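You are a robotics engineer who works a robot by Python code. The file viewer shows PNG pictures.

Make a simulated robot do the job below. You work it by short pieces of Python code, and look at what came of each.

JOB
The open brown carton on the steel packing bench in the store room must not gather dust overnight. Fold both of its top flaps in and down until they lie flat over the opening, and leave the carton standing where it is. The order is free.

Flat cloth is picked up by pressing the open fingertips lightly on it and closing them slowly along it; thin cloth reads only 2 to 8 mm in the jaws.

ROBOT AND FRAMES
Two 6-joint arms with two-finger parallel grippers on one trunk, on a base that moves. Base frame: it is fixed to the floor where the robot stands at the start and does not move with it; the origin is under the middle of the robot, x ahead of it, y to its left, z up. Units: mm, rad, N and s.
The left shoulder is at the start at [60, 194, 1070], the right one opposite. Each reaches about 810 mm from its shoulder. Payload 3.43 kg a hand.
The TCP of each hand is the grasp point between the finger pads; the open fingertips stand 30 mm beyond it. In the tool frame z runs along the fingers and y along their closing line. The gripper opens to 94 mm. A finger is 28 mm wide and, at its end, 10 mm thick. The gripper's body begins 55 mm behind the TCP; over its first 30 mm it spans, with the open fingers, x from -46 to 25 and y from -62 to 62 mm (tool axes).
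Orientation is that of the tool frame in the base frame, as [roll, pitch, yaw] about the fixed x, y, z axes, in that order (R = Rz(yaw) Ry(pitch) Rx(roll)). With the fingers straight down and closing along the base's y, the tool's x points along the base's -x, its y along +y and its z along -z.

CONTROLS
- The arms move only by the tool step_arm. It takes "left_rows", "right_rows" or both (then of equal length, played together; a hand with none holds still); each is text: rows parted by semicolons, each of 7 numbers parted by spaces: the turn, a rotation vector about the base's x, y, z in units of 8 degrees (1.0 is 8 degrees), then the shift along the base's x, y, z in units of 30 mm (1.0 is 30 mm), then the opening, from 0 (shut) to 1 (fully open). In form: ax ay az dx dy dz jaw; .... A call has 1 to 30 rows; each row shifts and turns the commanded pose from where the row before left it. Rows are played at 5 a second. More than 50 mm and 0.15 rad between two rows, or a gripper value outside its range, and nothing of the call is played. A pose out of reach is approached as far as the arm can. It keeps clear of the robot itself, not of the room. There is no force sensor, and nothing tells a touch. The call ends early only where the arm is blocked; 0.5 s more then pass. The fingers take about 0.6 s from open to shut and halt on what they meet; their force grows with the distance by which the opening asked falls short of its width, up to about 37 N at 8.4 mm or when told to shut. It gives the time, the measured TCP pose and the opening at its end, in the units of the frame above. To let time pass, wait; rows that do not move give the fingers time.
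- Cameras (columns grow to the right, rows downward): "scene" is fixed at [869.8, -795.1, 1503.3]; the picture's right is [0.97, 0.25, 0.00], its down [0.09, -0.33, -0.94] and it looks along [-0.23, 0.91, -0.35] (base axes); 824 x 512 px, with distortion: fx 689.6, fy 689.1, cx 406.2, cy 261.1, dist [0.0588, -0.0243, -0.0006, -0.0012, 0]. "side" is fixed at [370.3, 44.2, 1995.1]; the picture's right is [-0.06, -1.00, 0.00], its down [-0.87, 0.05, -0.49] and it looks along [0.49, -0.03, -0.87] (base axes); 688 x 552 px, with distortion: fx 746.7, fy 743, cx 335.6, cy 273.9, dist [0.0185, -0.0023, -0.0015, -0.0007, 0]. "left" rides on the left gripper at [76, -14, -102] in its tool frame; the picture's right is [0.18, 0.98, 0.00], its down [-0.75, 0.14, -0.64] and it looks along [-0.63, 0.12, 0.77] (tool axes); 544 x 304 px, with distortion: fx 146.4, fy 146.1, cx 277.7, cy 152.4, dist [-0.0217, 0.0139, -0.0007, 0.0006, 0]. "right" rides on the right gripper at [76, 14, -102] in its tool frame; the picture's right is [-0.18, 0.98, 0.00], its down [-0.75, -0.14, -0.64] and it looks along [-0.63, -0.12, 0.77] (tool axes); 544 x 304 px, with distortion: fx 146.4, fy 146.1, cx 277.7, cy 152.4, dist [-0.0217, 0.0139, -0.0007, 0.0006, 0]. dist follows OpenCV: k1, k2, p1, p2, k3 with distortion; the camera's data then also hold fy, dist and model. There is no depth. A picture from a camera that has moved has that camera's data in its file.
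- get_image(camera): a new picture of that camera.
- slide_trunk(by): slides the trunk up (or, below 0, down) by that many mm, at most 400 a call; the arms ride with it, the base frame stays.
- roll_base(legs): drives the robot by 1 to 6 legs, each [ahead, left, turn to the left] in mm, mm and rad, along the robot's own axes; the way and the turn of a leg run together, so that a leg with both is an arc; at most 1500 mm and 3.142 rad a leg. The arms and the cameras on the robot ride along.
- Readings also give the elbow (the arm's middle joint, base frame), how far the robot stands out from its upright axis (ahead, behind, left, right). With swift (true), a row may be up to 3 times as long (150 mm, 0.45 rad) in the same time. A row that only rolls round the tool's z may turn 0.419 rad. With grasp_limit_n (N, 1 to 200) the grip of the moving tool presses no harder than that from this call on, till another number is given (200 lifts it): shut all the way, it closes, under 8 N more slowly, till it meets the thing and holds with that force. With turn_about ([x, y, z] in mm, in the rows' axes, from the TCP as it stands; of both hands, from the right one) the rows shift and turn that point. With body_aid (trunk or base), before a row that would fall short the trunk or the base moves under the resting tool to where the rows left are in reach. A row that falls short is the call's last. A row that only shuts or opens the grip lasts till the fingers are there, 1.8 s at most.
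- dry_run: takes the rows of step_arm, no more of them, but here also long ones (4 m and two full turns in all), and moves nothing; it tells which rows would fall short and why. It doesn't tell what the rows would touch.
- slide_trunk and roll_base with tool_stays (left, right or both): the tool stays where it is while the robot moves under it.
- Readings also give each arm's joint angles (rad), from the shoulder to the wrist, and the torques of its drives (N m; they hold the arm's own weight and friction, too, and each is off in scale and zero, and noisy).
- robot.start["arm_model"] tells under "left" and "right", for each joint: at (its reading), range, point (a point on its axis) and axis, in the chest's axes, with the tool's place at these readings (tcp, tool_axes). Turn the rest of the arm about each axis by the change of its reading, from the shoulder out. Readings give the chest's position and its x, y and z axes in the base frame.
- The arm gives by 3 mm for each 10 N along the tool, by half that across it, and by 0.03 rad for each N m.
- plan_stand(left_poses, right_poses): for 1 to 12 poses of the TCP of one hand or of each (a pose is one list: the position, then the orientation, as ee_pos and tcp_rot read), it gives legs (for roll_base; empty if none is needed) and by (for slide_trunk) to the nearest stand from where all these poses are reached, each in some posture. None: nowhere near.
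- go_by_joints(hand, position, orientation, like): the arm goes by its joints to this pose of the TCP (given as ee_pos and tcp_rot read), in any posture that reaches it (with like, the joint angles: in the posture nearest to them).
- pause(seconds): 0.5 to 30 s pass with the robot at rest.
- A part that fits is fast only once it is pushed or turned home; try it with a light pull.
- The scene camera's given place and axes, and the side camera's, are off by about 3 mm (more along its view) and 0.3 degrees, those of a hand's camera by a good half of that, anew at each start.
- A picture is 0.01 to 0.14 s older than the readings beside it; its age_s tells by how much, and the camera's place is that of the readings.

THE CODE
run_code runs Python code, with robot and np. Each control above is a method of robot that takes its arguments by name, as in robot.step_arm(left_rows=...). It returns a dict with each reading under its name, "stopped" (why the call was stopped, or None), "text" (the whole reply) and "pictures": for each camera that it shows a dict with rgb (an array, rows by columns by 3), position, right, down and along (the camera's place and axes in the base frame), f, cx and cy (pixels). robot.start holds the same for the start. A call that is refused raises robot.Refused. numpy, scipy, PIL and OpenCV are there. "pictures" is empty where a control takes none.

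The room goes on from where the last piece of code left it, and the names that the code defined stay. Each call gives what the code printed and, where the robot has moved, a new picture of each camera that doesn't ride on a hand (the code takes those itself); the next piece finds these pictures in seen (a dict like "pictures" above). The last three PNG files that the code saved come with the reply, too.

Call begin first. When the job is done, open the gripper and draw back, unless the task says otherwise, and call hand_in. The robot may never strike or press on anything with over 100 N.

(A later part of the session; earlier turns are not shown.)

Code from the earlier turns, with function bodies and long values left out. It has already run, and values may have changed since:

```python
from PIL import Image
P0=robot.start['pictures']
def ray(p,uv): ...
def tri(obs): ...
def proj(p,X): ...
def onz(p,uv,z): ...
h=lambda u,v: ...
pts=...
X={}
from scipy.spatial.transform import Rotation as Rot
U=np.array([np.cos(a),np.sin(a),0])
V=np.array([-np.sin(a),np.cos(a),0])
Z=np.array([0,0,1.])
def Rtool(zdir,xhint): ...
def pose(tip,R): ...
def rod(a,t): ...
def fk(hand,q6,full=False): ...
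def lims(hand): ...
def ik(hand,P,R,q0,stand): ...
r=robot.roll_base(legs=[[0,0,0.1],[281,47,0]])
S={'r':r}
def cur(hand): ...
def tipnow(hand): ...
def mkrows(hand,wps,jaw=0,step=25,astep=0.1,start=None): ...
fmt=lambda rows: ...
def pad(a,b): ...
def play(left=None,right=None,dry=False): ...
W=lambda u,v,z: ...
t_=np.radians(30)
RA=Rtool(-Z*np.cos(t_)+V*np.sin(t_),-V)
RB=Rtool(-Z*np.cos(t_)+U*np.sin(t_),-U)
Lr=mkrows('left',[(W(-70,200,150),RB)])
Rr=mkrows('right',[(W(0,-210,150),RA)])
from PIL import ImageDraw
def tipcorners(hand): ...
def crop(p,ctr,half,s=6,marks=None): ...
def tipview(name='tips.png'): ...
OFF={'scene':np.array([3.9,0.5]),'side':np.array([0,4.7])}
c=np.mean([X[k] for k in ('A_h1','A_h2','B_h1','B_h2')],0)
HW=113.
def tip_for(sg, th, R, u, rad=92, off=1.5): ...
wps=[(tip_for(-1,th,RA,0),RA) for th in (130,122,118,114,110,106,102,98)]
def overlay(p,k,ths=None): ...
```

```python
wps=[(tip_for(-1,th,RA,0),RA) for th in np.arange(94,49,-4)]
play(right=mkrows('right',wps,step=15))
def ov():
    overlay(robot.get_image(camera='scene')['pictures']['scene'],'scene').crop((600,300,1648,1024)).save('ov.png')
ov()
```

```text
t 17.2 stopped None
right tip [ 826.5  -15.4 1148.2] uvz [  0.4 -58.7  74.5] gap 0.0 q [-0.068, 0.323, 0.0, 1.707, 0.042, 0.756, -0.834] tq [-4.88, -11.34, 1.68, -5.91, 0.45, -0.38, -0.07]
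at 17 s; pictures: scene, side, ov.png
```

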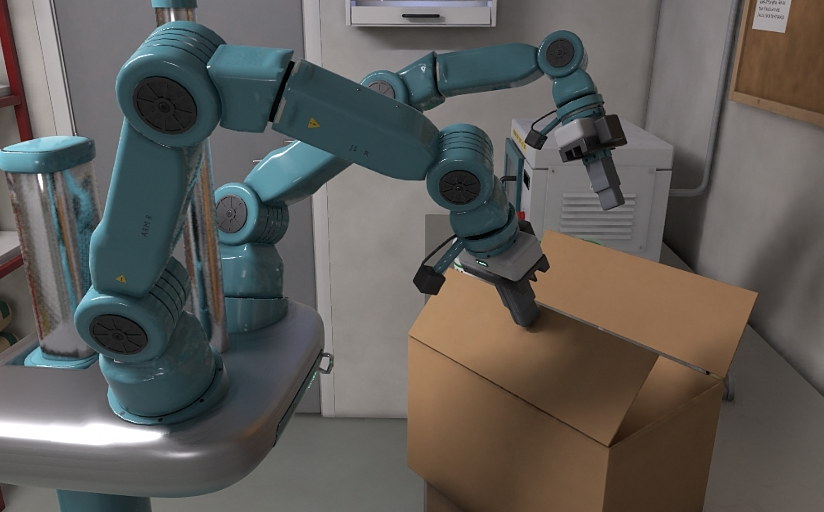

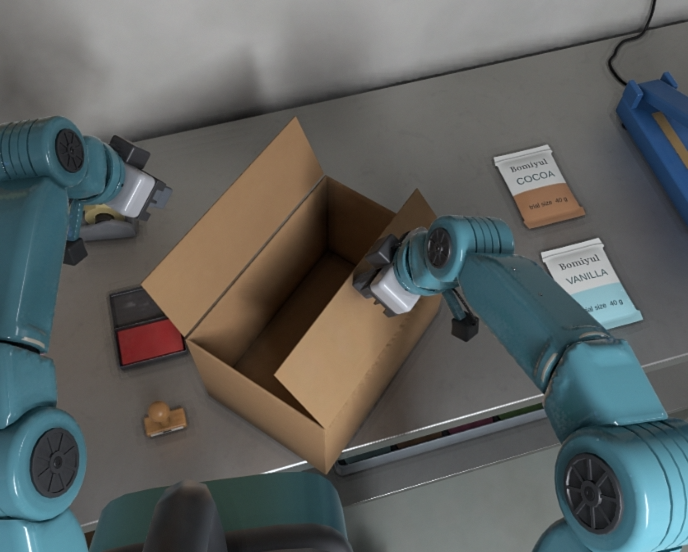

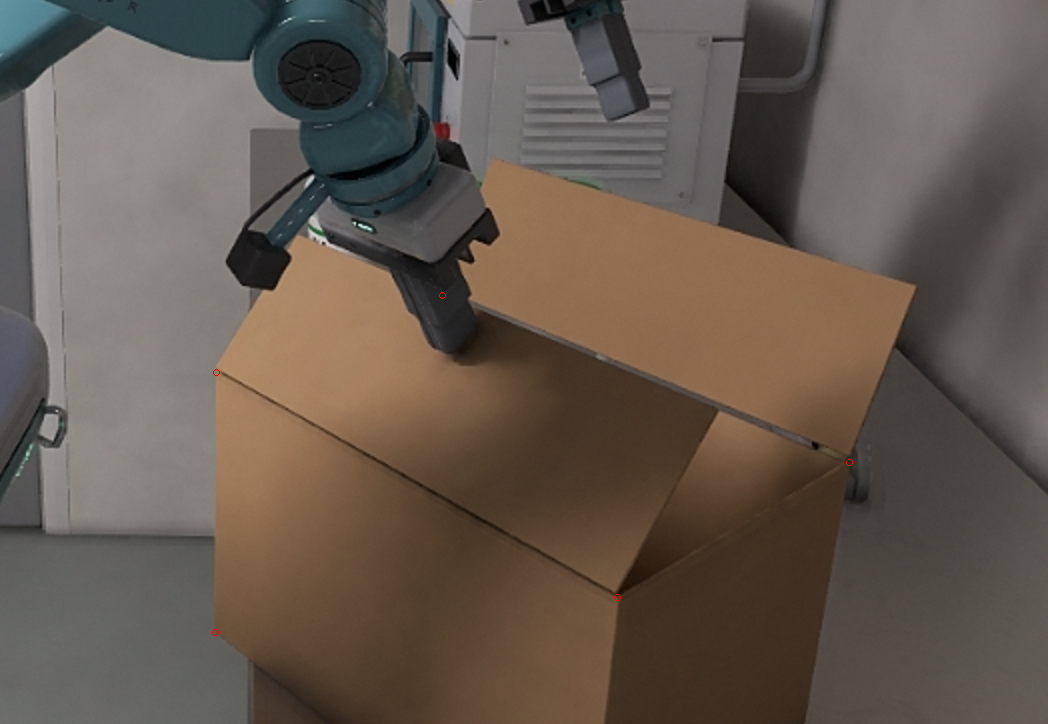

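```python
wps=[(tip_for(-1,th,RA,0),RA) for th in np.arange(46,5,-4)]
play(right=mkrows('right',wps,step=15))
ov()
```

```text
t 19.9 stopped None
right tip [ 848.6   13.4 1088.8] uvz [  0.7 -22.4  15. ] gap 0.0 q [-0.082, 0.48, 0.0, 1.7, 0.024, 0.613, -0.812] tq [-5.64, -12.51, 1.31, -6.11, 0.27, -0.33, -0.02]
at 20 s; pictures: scene, side, ov.png
```

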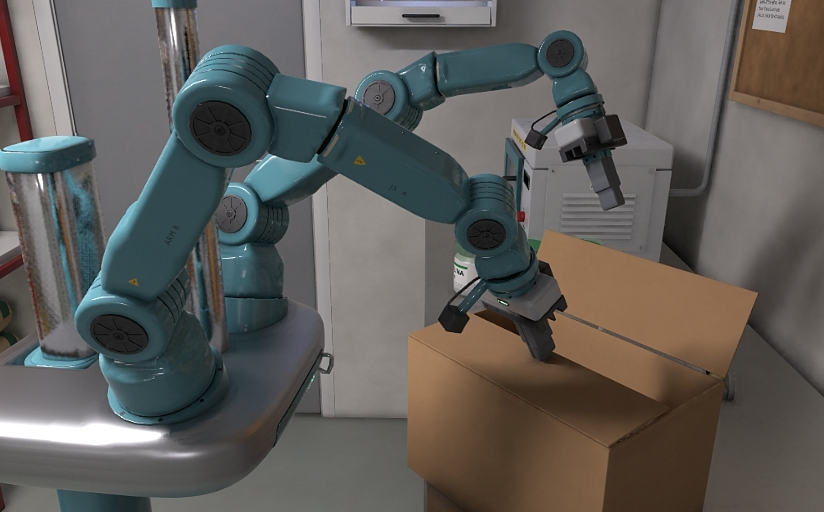

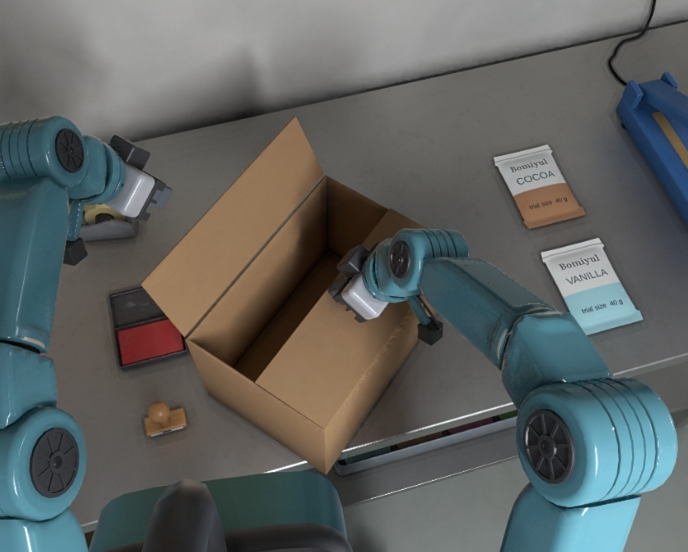

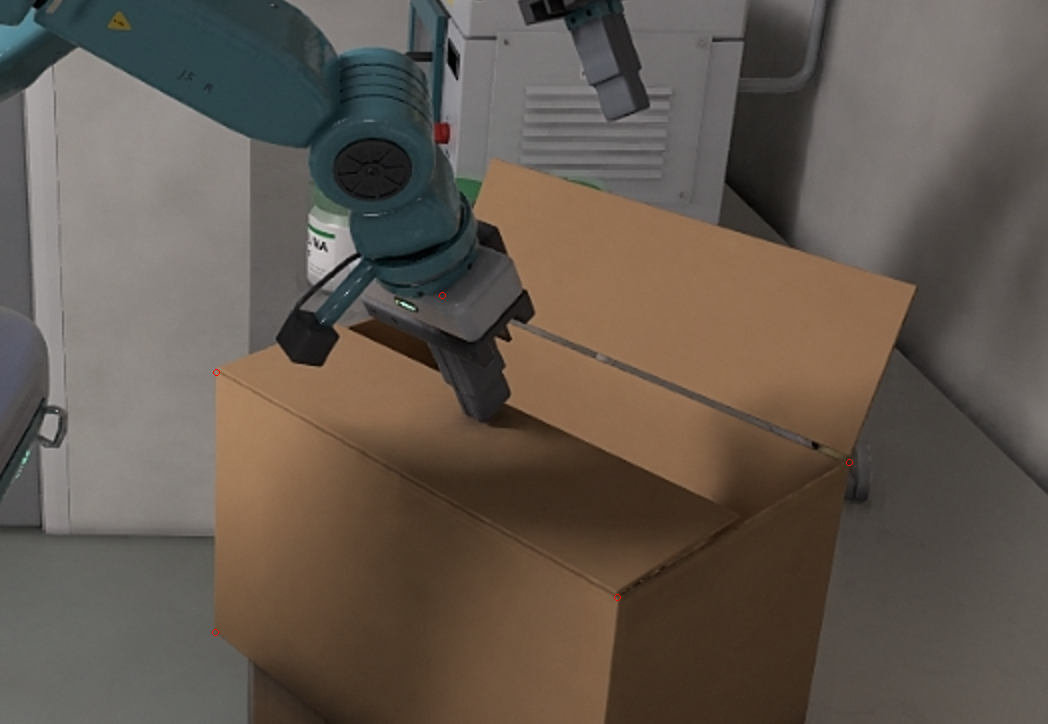

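```python
def flapcorner(sg,end,th,L=112):
    k=('A' if sg<0 else 'B')+f'_h{end}';th=np.radians(th)
    return X[k]+L*(-sg*V*np.cos(th)+Z*np.sin(th))
for th in (8,4,0,-4): print(th,((proj(P0['scene'],flapcorner(-1,2,th))[0]-OFF['scene'])*2+.5-[600,300]).round(1))
def snap(k='scene'): return robot.get_image(camera=k)['pictures'][k]
a0=snap()
play(right=mkrows('right',[(tipnow('right')-Z*6,RA)],step=2))
a1=snap()
play(right=mkrows('right',[(tipnow('right')+Z*40-V*8,RA)],step=8))
a2=snap()
S['r']=robot.pause(seconds=3)
a3=snap()
out=Image.new('RGB',(1120,1120))
for i,a_ in enumerate((a0,a1,a2,a3)): out.paste(crop(a_,(665,405),70,4),(560*(i%2),560*(i//2)))
out.save('seq.png')
```

```text
8 [741.3 499.9]
4 [740.3 511.6]
0 [738.8 523.5]
-4 [736.7 535.7]
t 20.9 stopped None
right tip [ 848.8   14.1 1085.4] uvz [  0.4 -21.6  11.6] gap 0.0 q [-0.077, 0.478, 0.0, 1.719, 0.035, 0.585, -0.829] tq [-3.69, -10.61, 1.36, -4.17, 0.04, 0.19, -0.05]
t 22.5 stopped None
right tip [ 842.6    5.9 1122.7] uvz [  0.4 -31.9  48.9] gap 0.0 q [-0.093, 0.419, 0.0, 1.667, 0.021, 0.71, -0.805] tq [-5.58, -11.75, 1.52, -6.21, 0.3, -0.32, 0.03]
at 25 s; pictures: scene, side, seq.png
```

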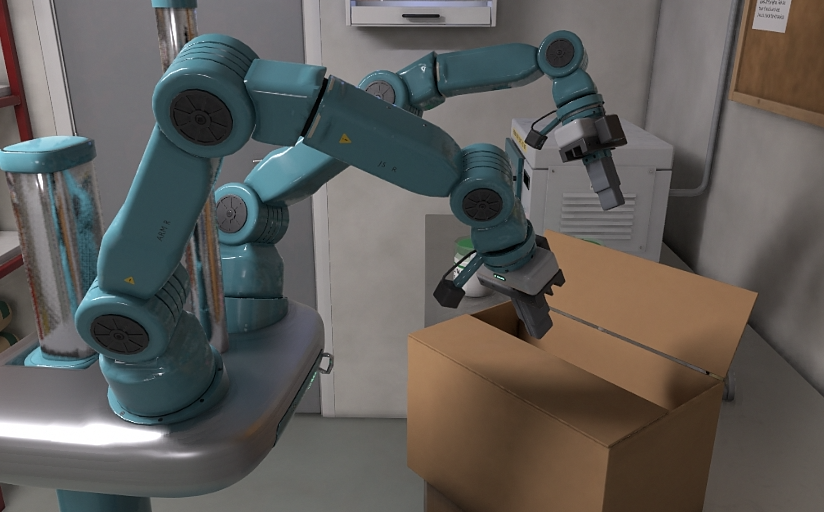

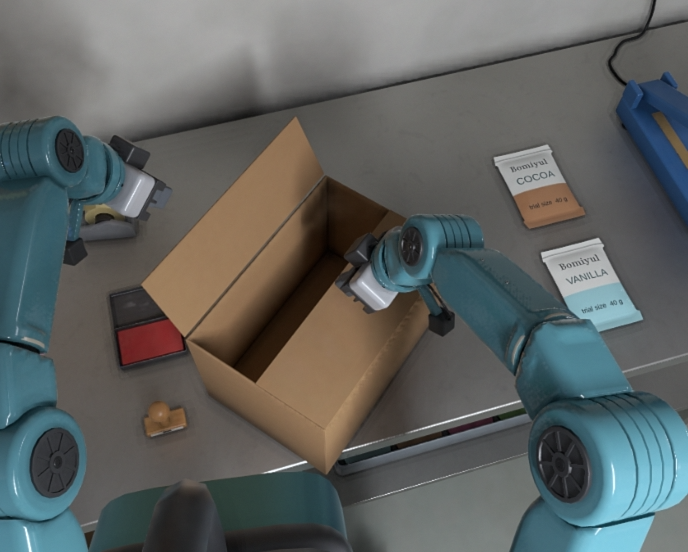

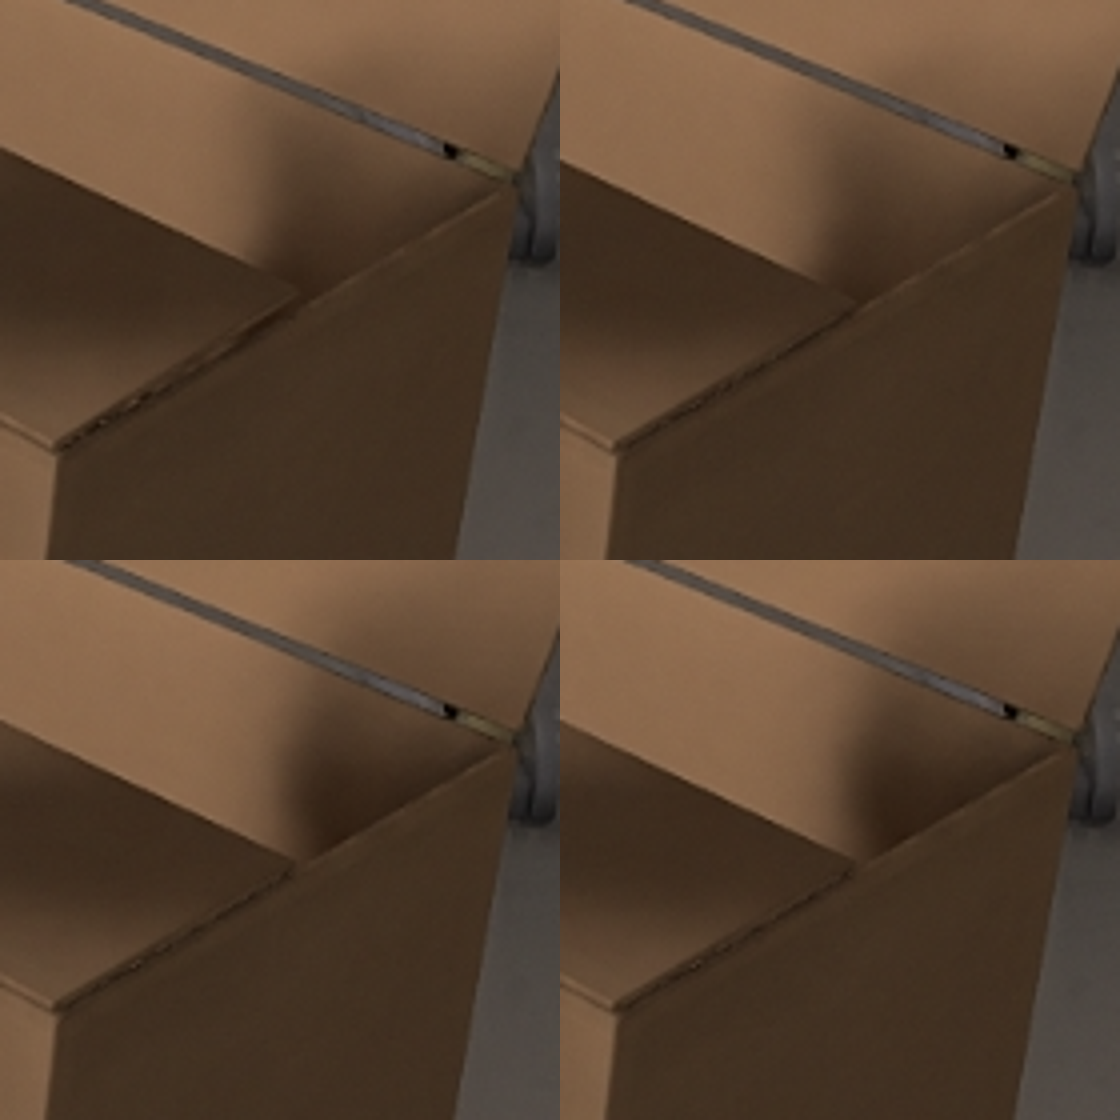

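```python
play(right=mkrows('right',[(W(0,-70,120),RA),(W(20,-260,190),RA)],step=25))
uB=-40
def edge_tip(th):
    t=np.radians(th);return W(uB,HW-113*np.cos(t)+13,113*np.sin(t)+2-18)
wps=[(W(-55,200,115),RB),(W(uB,197,84),RB)]+[(edge_tip(th),RB) for th in (120,116,112,108,104,100,96)]
rows=mkrows('left',wps,step=12)
d=play(left=rows,dry=True)
if 'every row' in d['text']:
    play(left=rows);ov()
```

```text
t 28.5 stopped None
right tip [ 721.6 -189.1 1265.9] uvz [  21.6 -260.4  192.1] gap 0.0 q [0.284, -0.077, 0.0, 1.616, 0.147, 1.279, -1.18] tq [-3.58, -7.68, 1.52, -6.14, 0.53, -0.18, 0.01]
every row is in reach
t 32.0 stopped None
left tip [ 912.9  166.  1168.7] uvz [-40.1 138.2  94.9] gap 0.2 q [-0.309, 0.763, 0.0, 1.051, -0.108, 0.969, -0.463] tq [-5.74, -13.73, 0.06, -5.79, 0.22, -0.45, 0.06]
at 32 s; pictures: scene, side, ov.png
```

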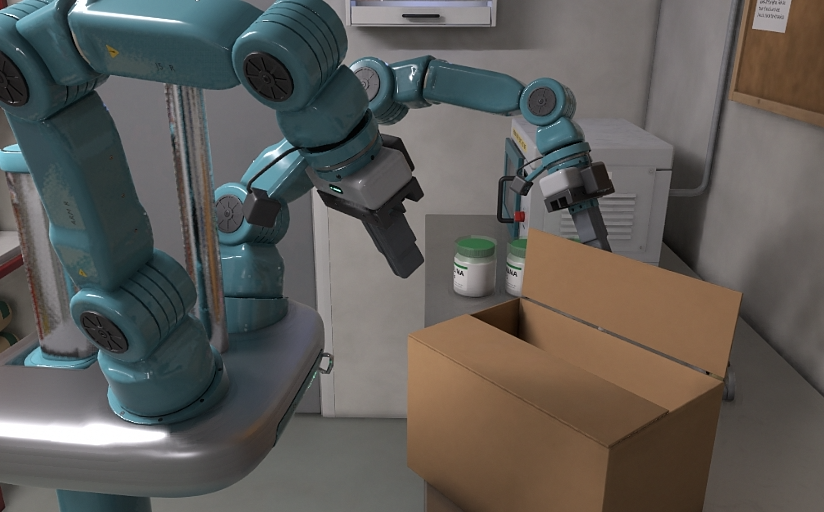

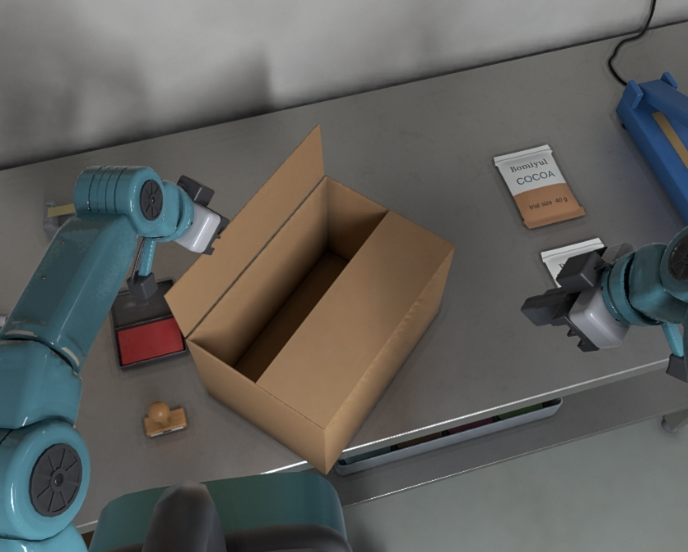

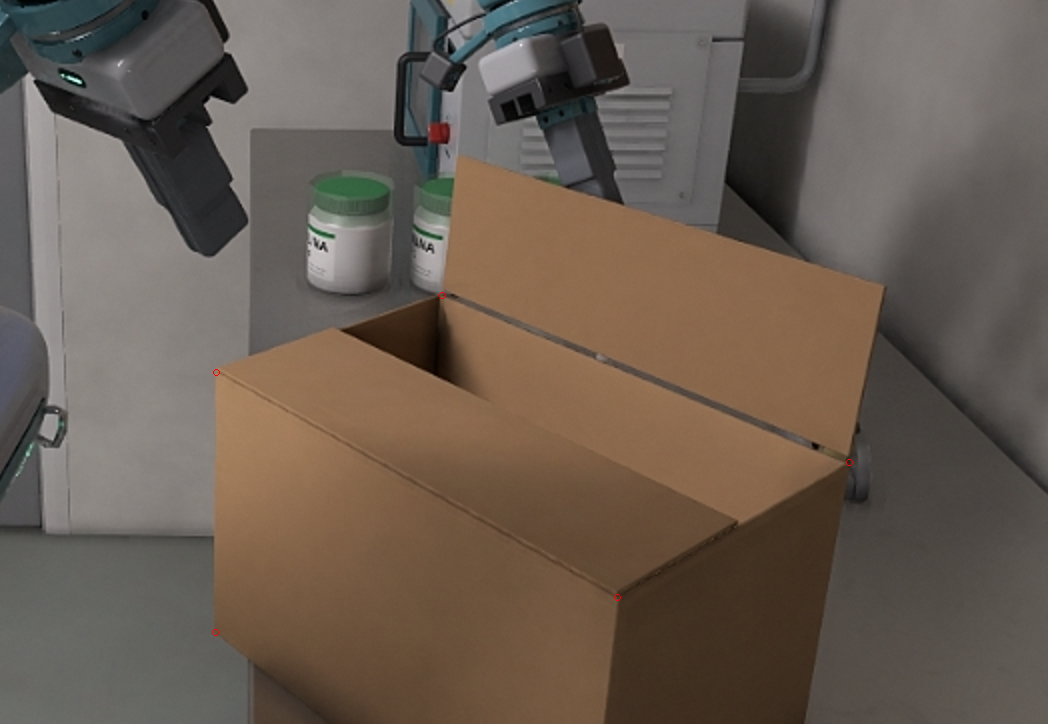

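```python
wps=[(tip_for(1,th,RB,uB,rad=np.interp(th,[0,50,92],[84,90,96]),off=3),RB) for th in np.arange(92,47,-4)]
play(left=mkrows('left',wps,step=15));ov()
```

```text
t 34.8 stopped None
left tip [ 867.4  108.2 1151.4] uvz [-41.5  64.6  77.6] gap 0.2 q [-0.426, 0.672, 0.0, 1.344, -0.178, 0.784, -0.295] tq [-4.8, -13.32, 0.15, -5.45, 0.15, -0.56, 0.05]
at 35 s; pictures: scene, side, ov.png
```

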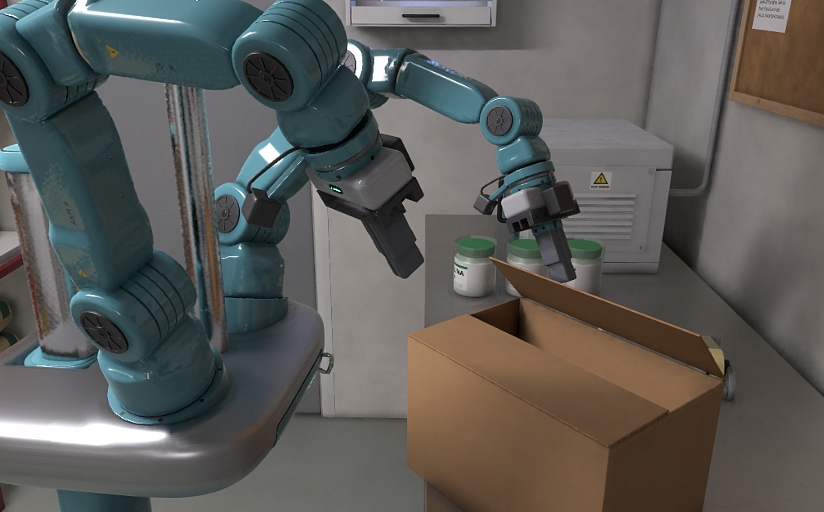

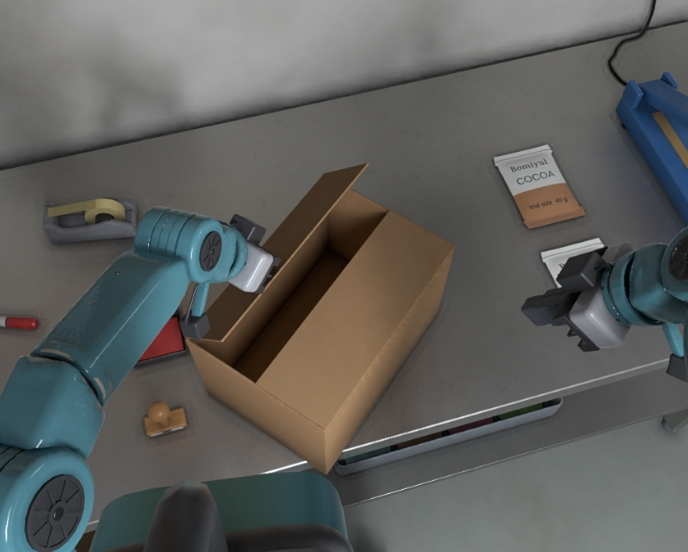

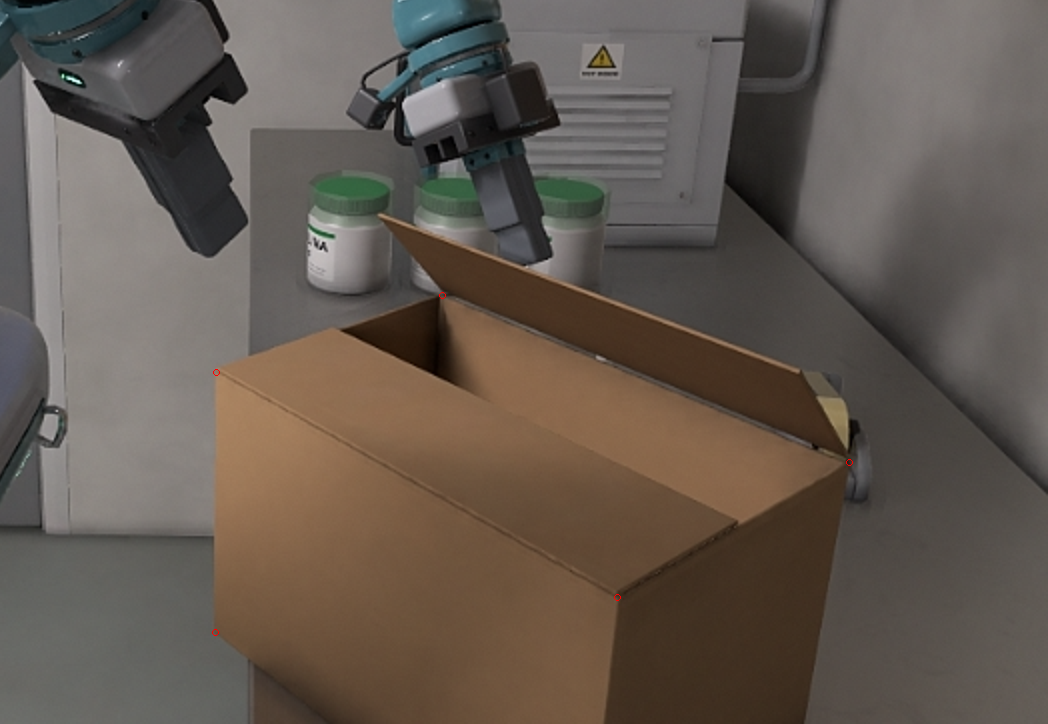

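```python
wps=[(tip_for(1,th,RB,uB,rad=np.interp(th,[0,50,92],[84,90,96]),off=3),RB) for th in np.arange(44,3,-4)]
play(left=mkrows('left',wps,step=15));ov()
```

```text
t 37.5 stopped None
left tip [ 847.    78.8 1088.8] uvz [-40.1  28.9  15. ] gap 0.2 q [-0.452, 0.707, 0.0, 1.545, -0.258, 0.553, -0.175] tq [-5.07, -13.22, 0.17, -5.29, -0.01, -0.6, 0.06]
at 37 s; pictures: scene, side, ov.png
```

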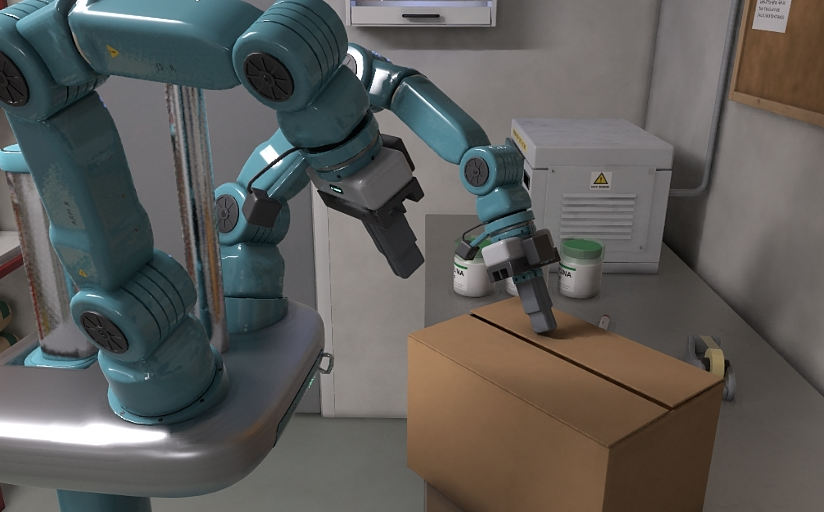

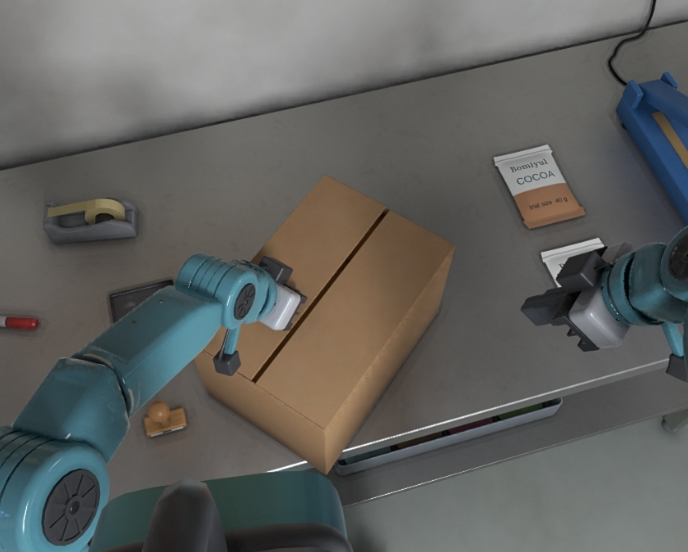

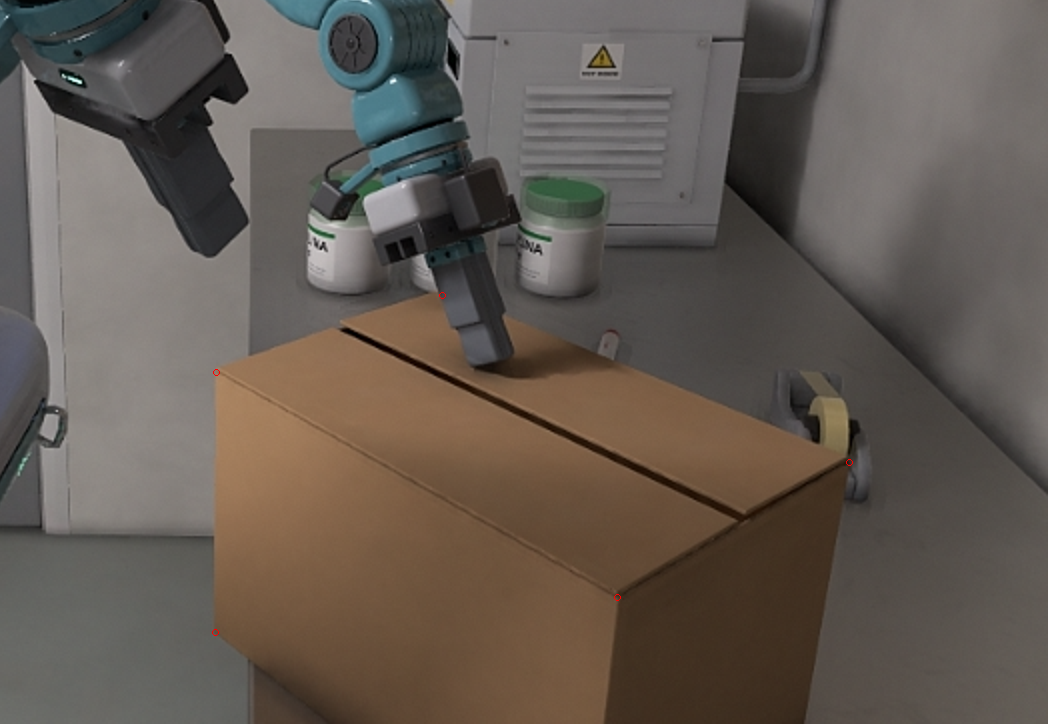

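```python
a0=snap()
play(left=mkrows('left',[(tipnow('left')-Z*5,RB)],step=2))
a1=snap()
play(left=mkrows('left',[(tipnow('left')+Z*50,RB)],step=10))
a2=snap()
S['r']=robot.pause(seconds=3)
a3=snap()
out=Image.new('RGB',(1120,1120))
for i,a_ in enumerate((a0,a1,a2,a3)): out.paste(crop(a_,(665,405),70,4),(560*(i%2),560*(i//2)))
out.save('seq.png')
```

```text
t 38.2 stopped None
left tip [ 847.1   78.8 1085.8] uvz [-39.9  29.   12. ] gap 0.2 q [-0.45, 0.71, 0.0, 1.55, -0.26, 0.545, -0.173] tq [-4.15, -11.42, 0.19, -4.37, -0.1, -0.53, 0.11]
t 39.9 stopped None
left tip [ 847.    79.7 1133.9] uvz [-40.6  29.6  60.1] gap 0.2 q [-0.489, 0.667, 0.0, 1.45, -0.248, 0.698, -0.164] tq [-4.72, -12.72, 0.08, -5.36, 0.01, -0.68, 0.06]
at 43 s; pictures: scene, side, seq.png
```

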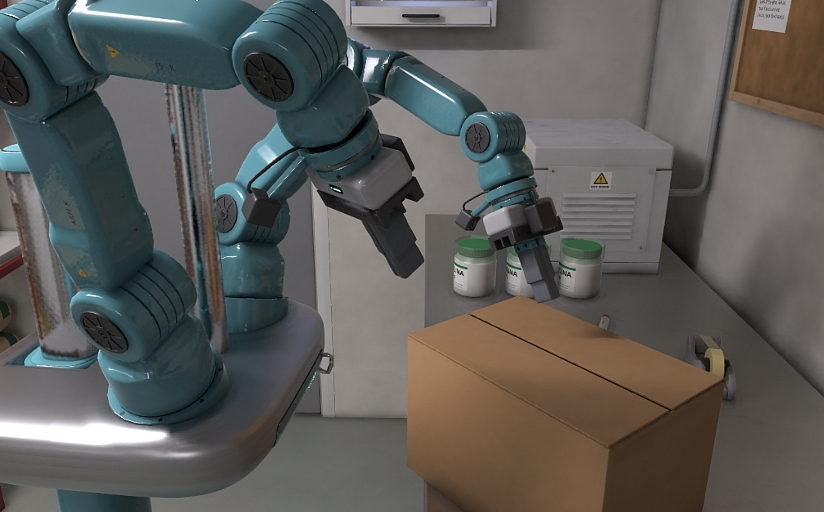

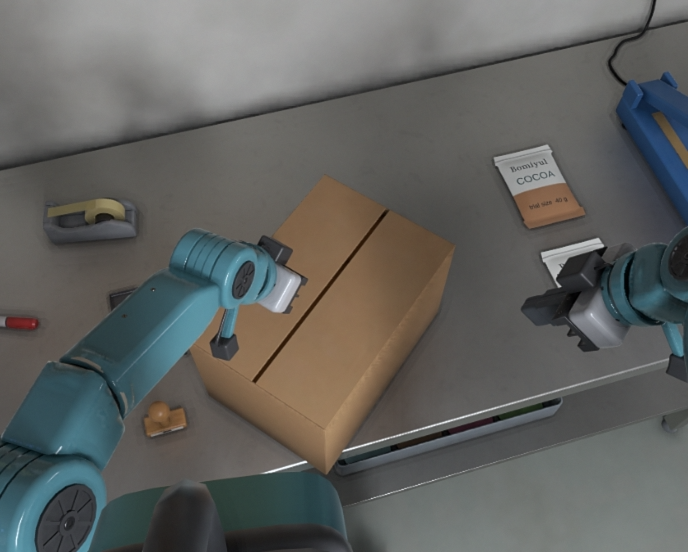

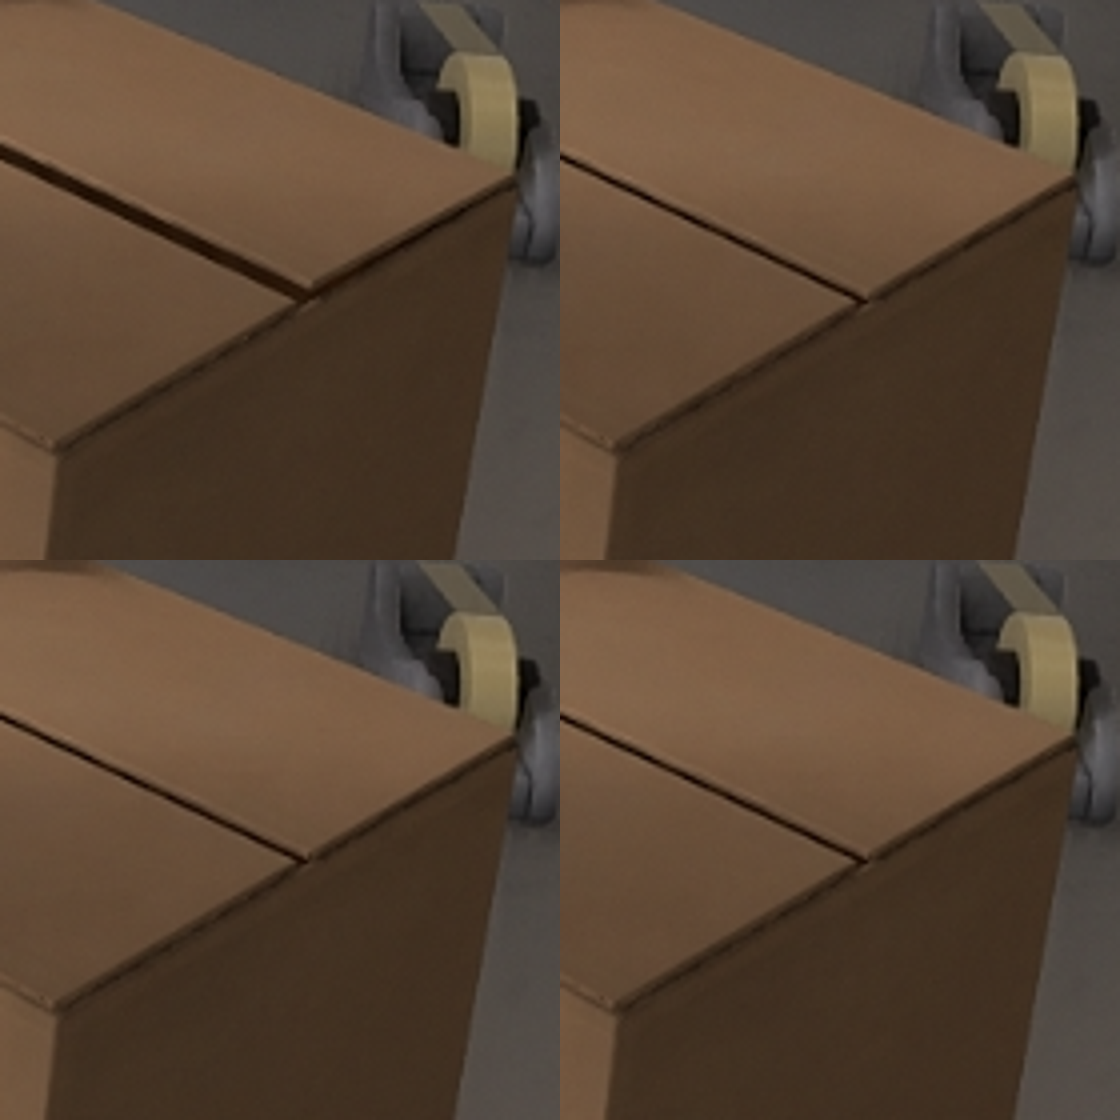

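```python
Lr=mkrows('left',[(W(-70,80,170),RB),(np.array([700,360,1300.]),RB)],jaw=1)
Rr=mkrows('right',[(np.array([680,-270,1300.]),RA)],jaw=1)
d=play(Lr,Rr,dry=True)
if 'every row' in d['text']:
    play(Lr,Rr)
    S['r']=robot.pause(seconds=20)
    ov()
    s=snap('side');overlay(s,'side').save('ovs.png')
```

```text
every row is in reach
t 46.8 stopped None
left tip [ 700.3  358.1 1301.2] uvz [-325.5  163.2  227.4] gap 93.6 q [-0.016, -0.009, 0.0, 1.522, 0.026, 1.258, -0.813] tq [-2.89, -5.83, 0.18, -5.6, 0.29, -0.34, 0.1]
right tip [ 678.8 -269.7 1301.8] uvz [  36.  -350.5  228. ] gap 94.2 q [0.555, -0.091, 0.0, 1.415, 0.225, 1.543, -1.415] tq [-2.9, -8.65, 1.45, -5.79, 0.63, -0.09, -0.03]
at 67 s; pictures: scene, side, ov.png, ovs.png
```

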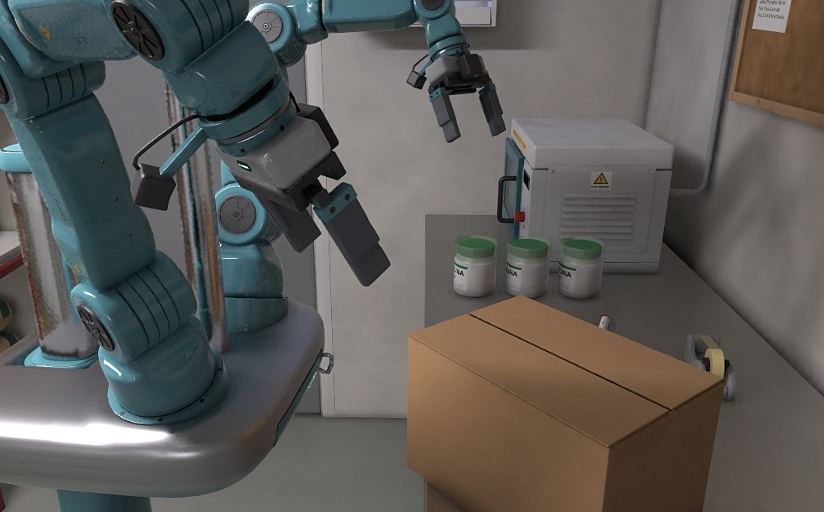

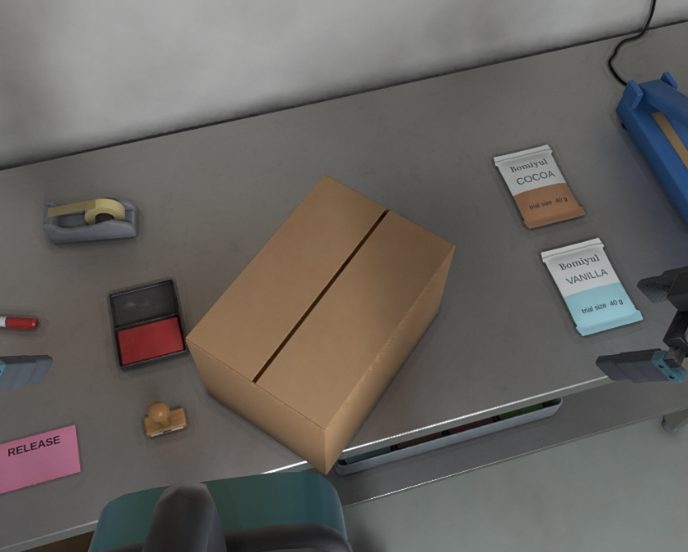

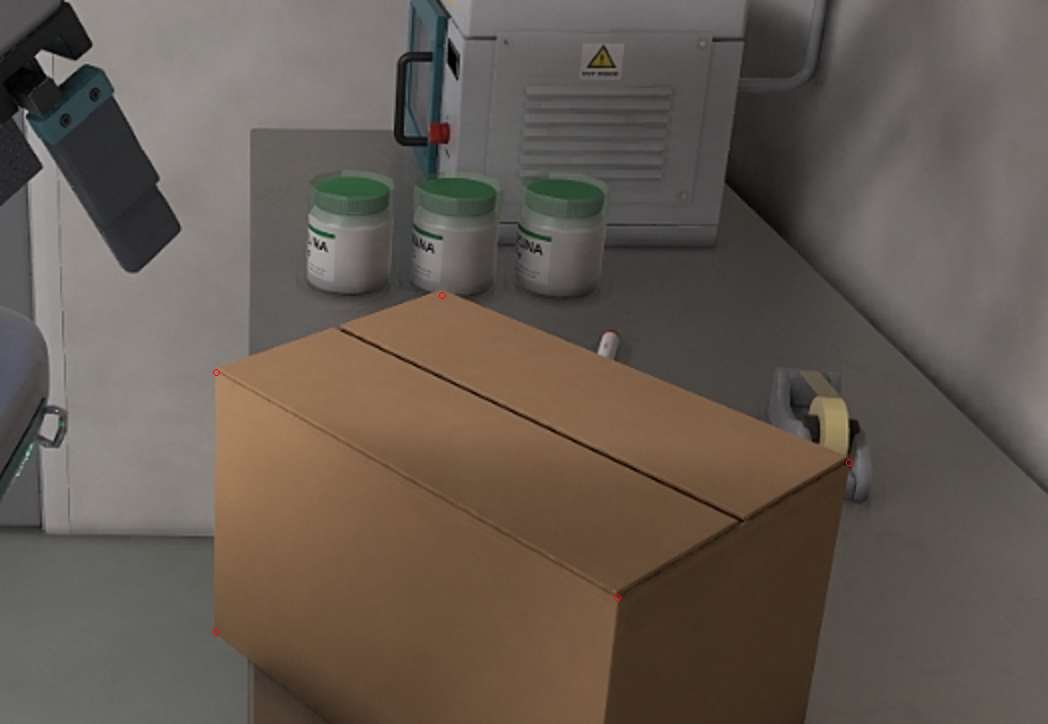

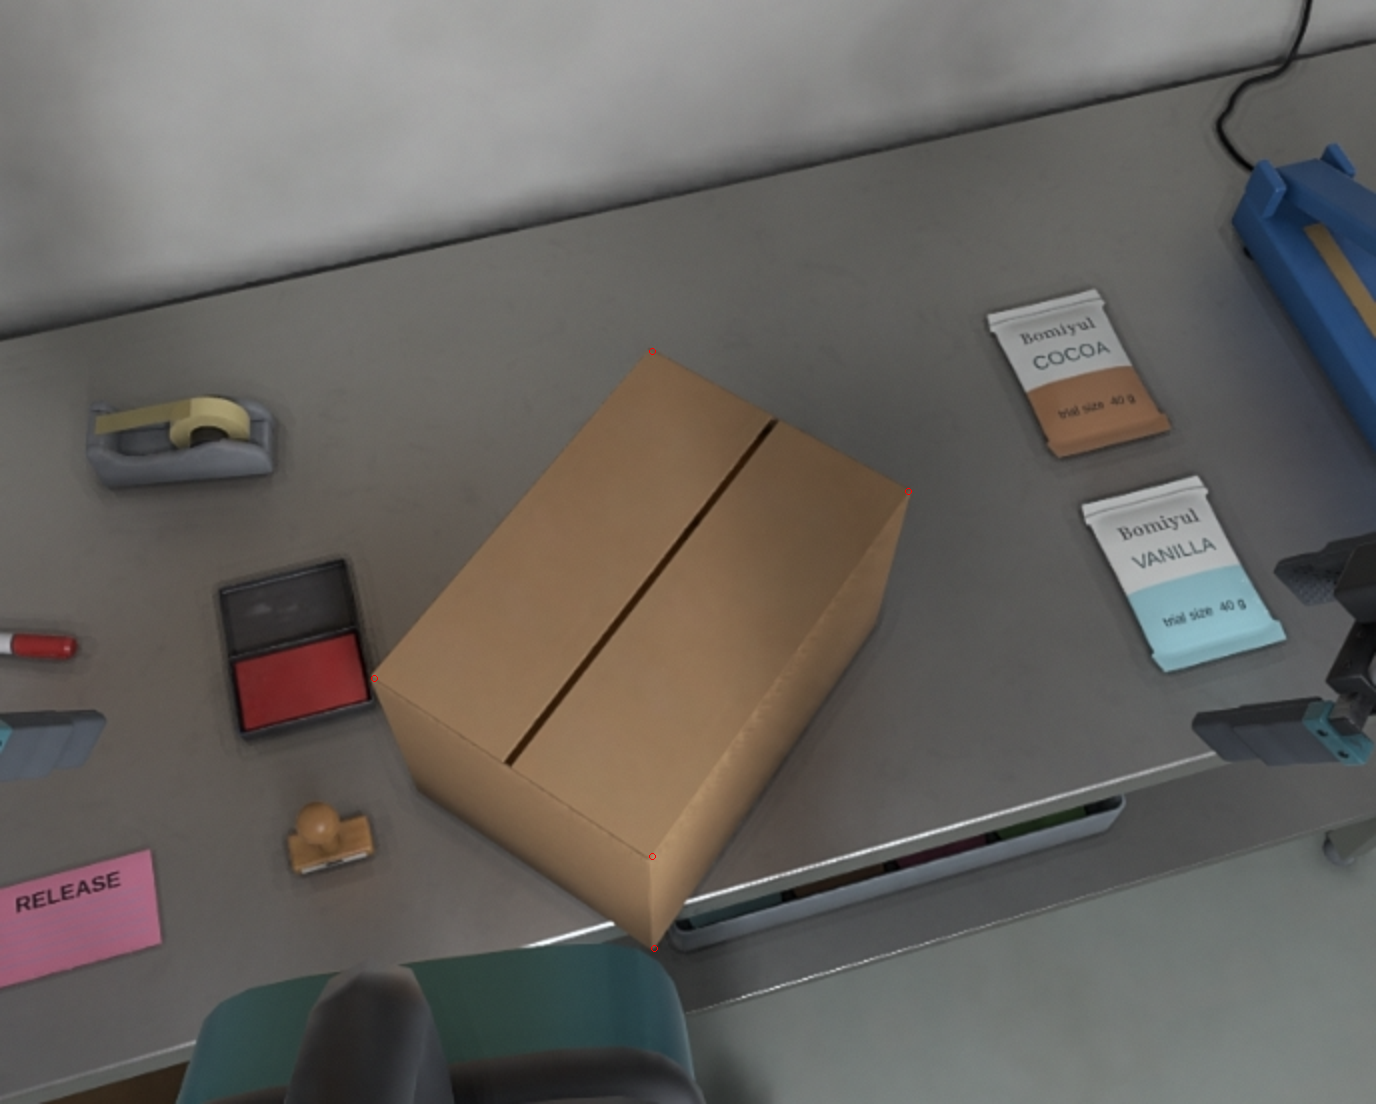

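Request:
hand_in()

```text
Handed in.
```

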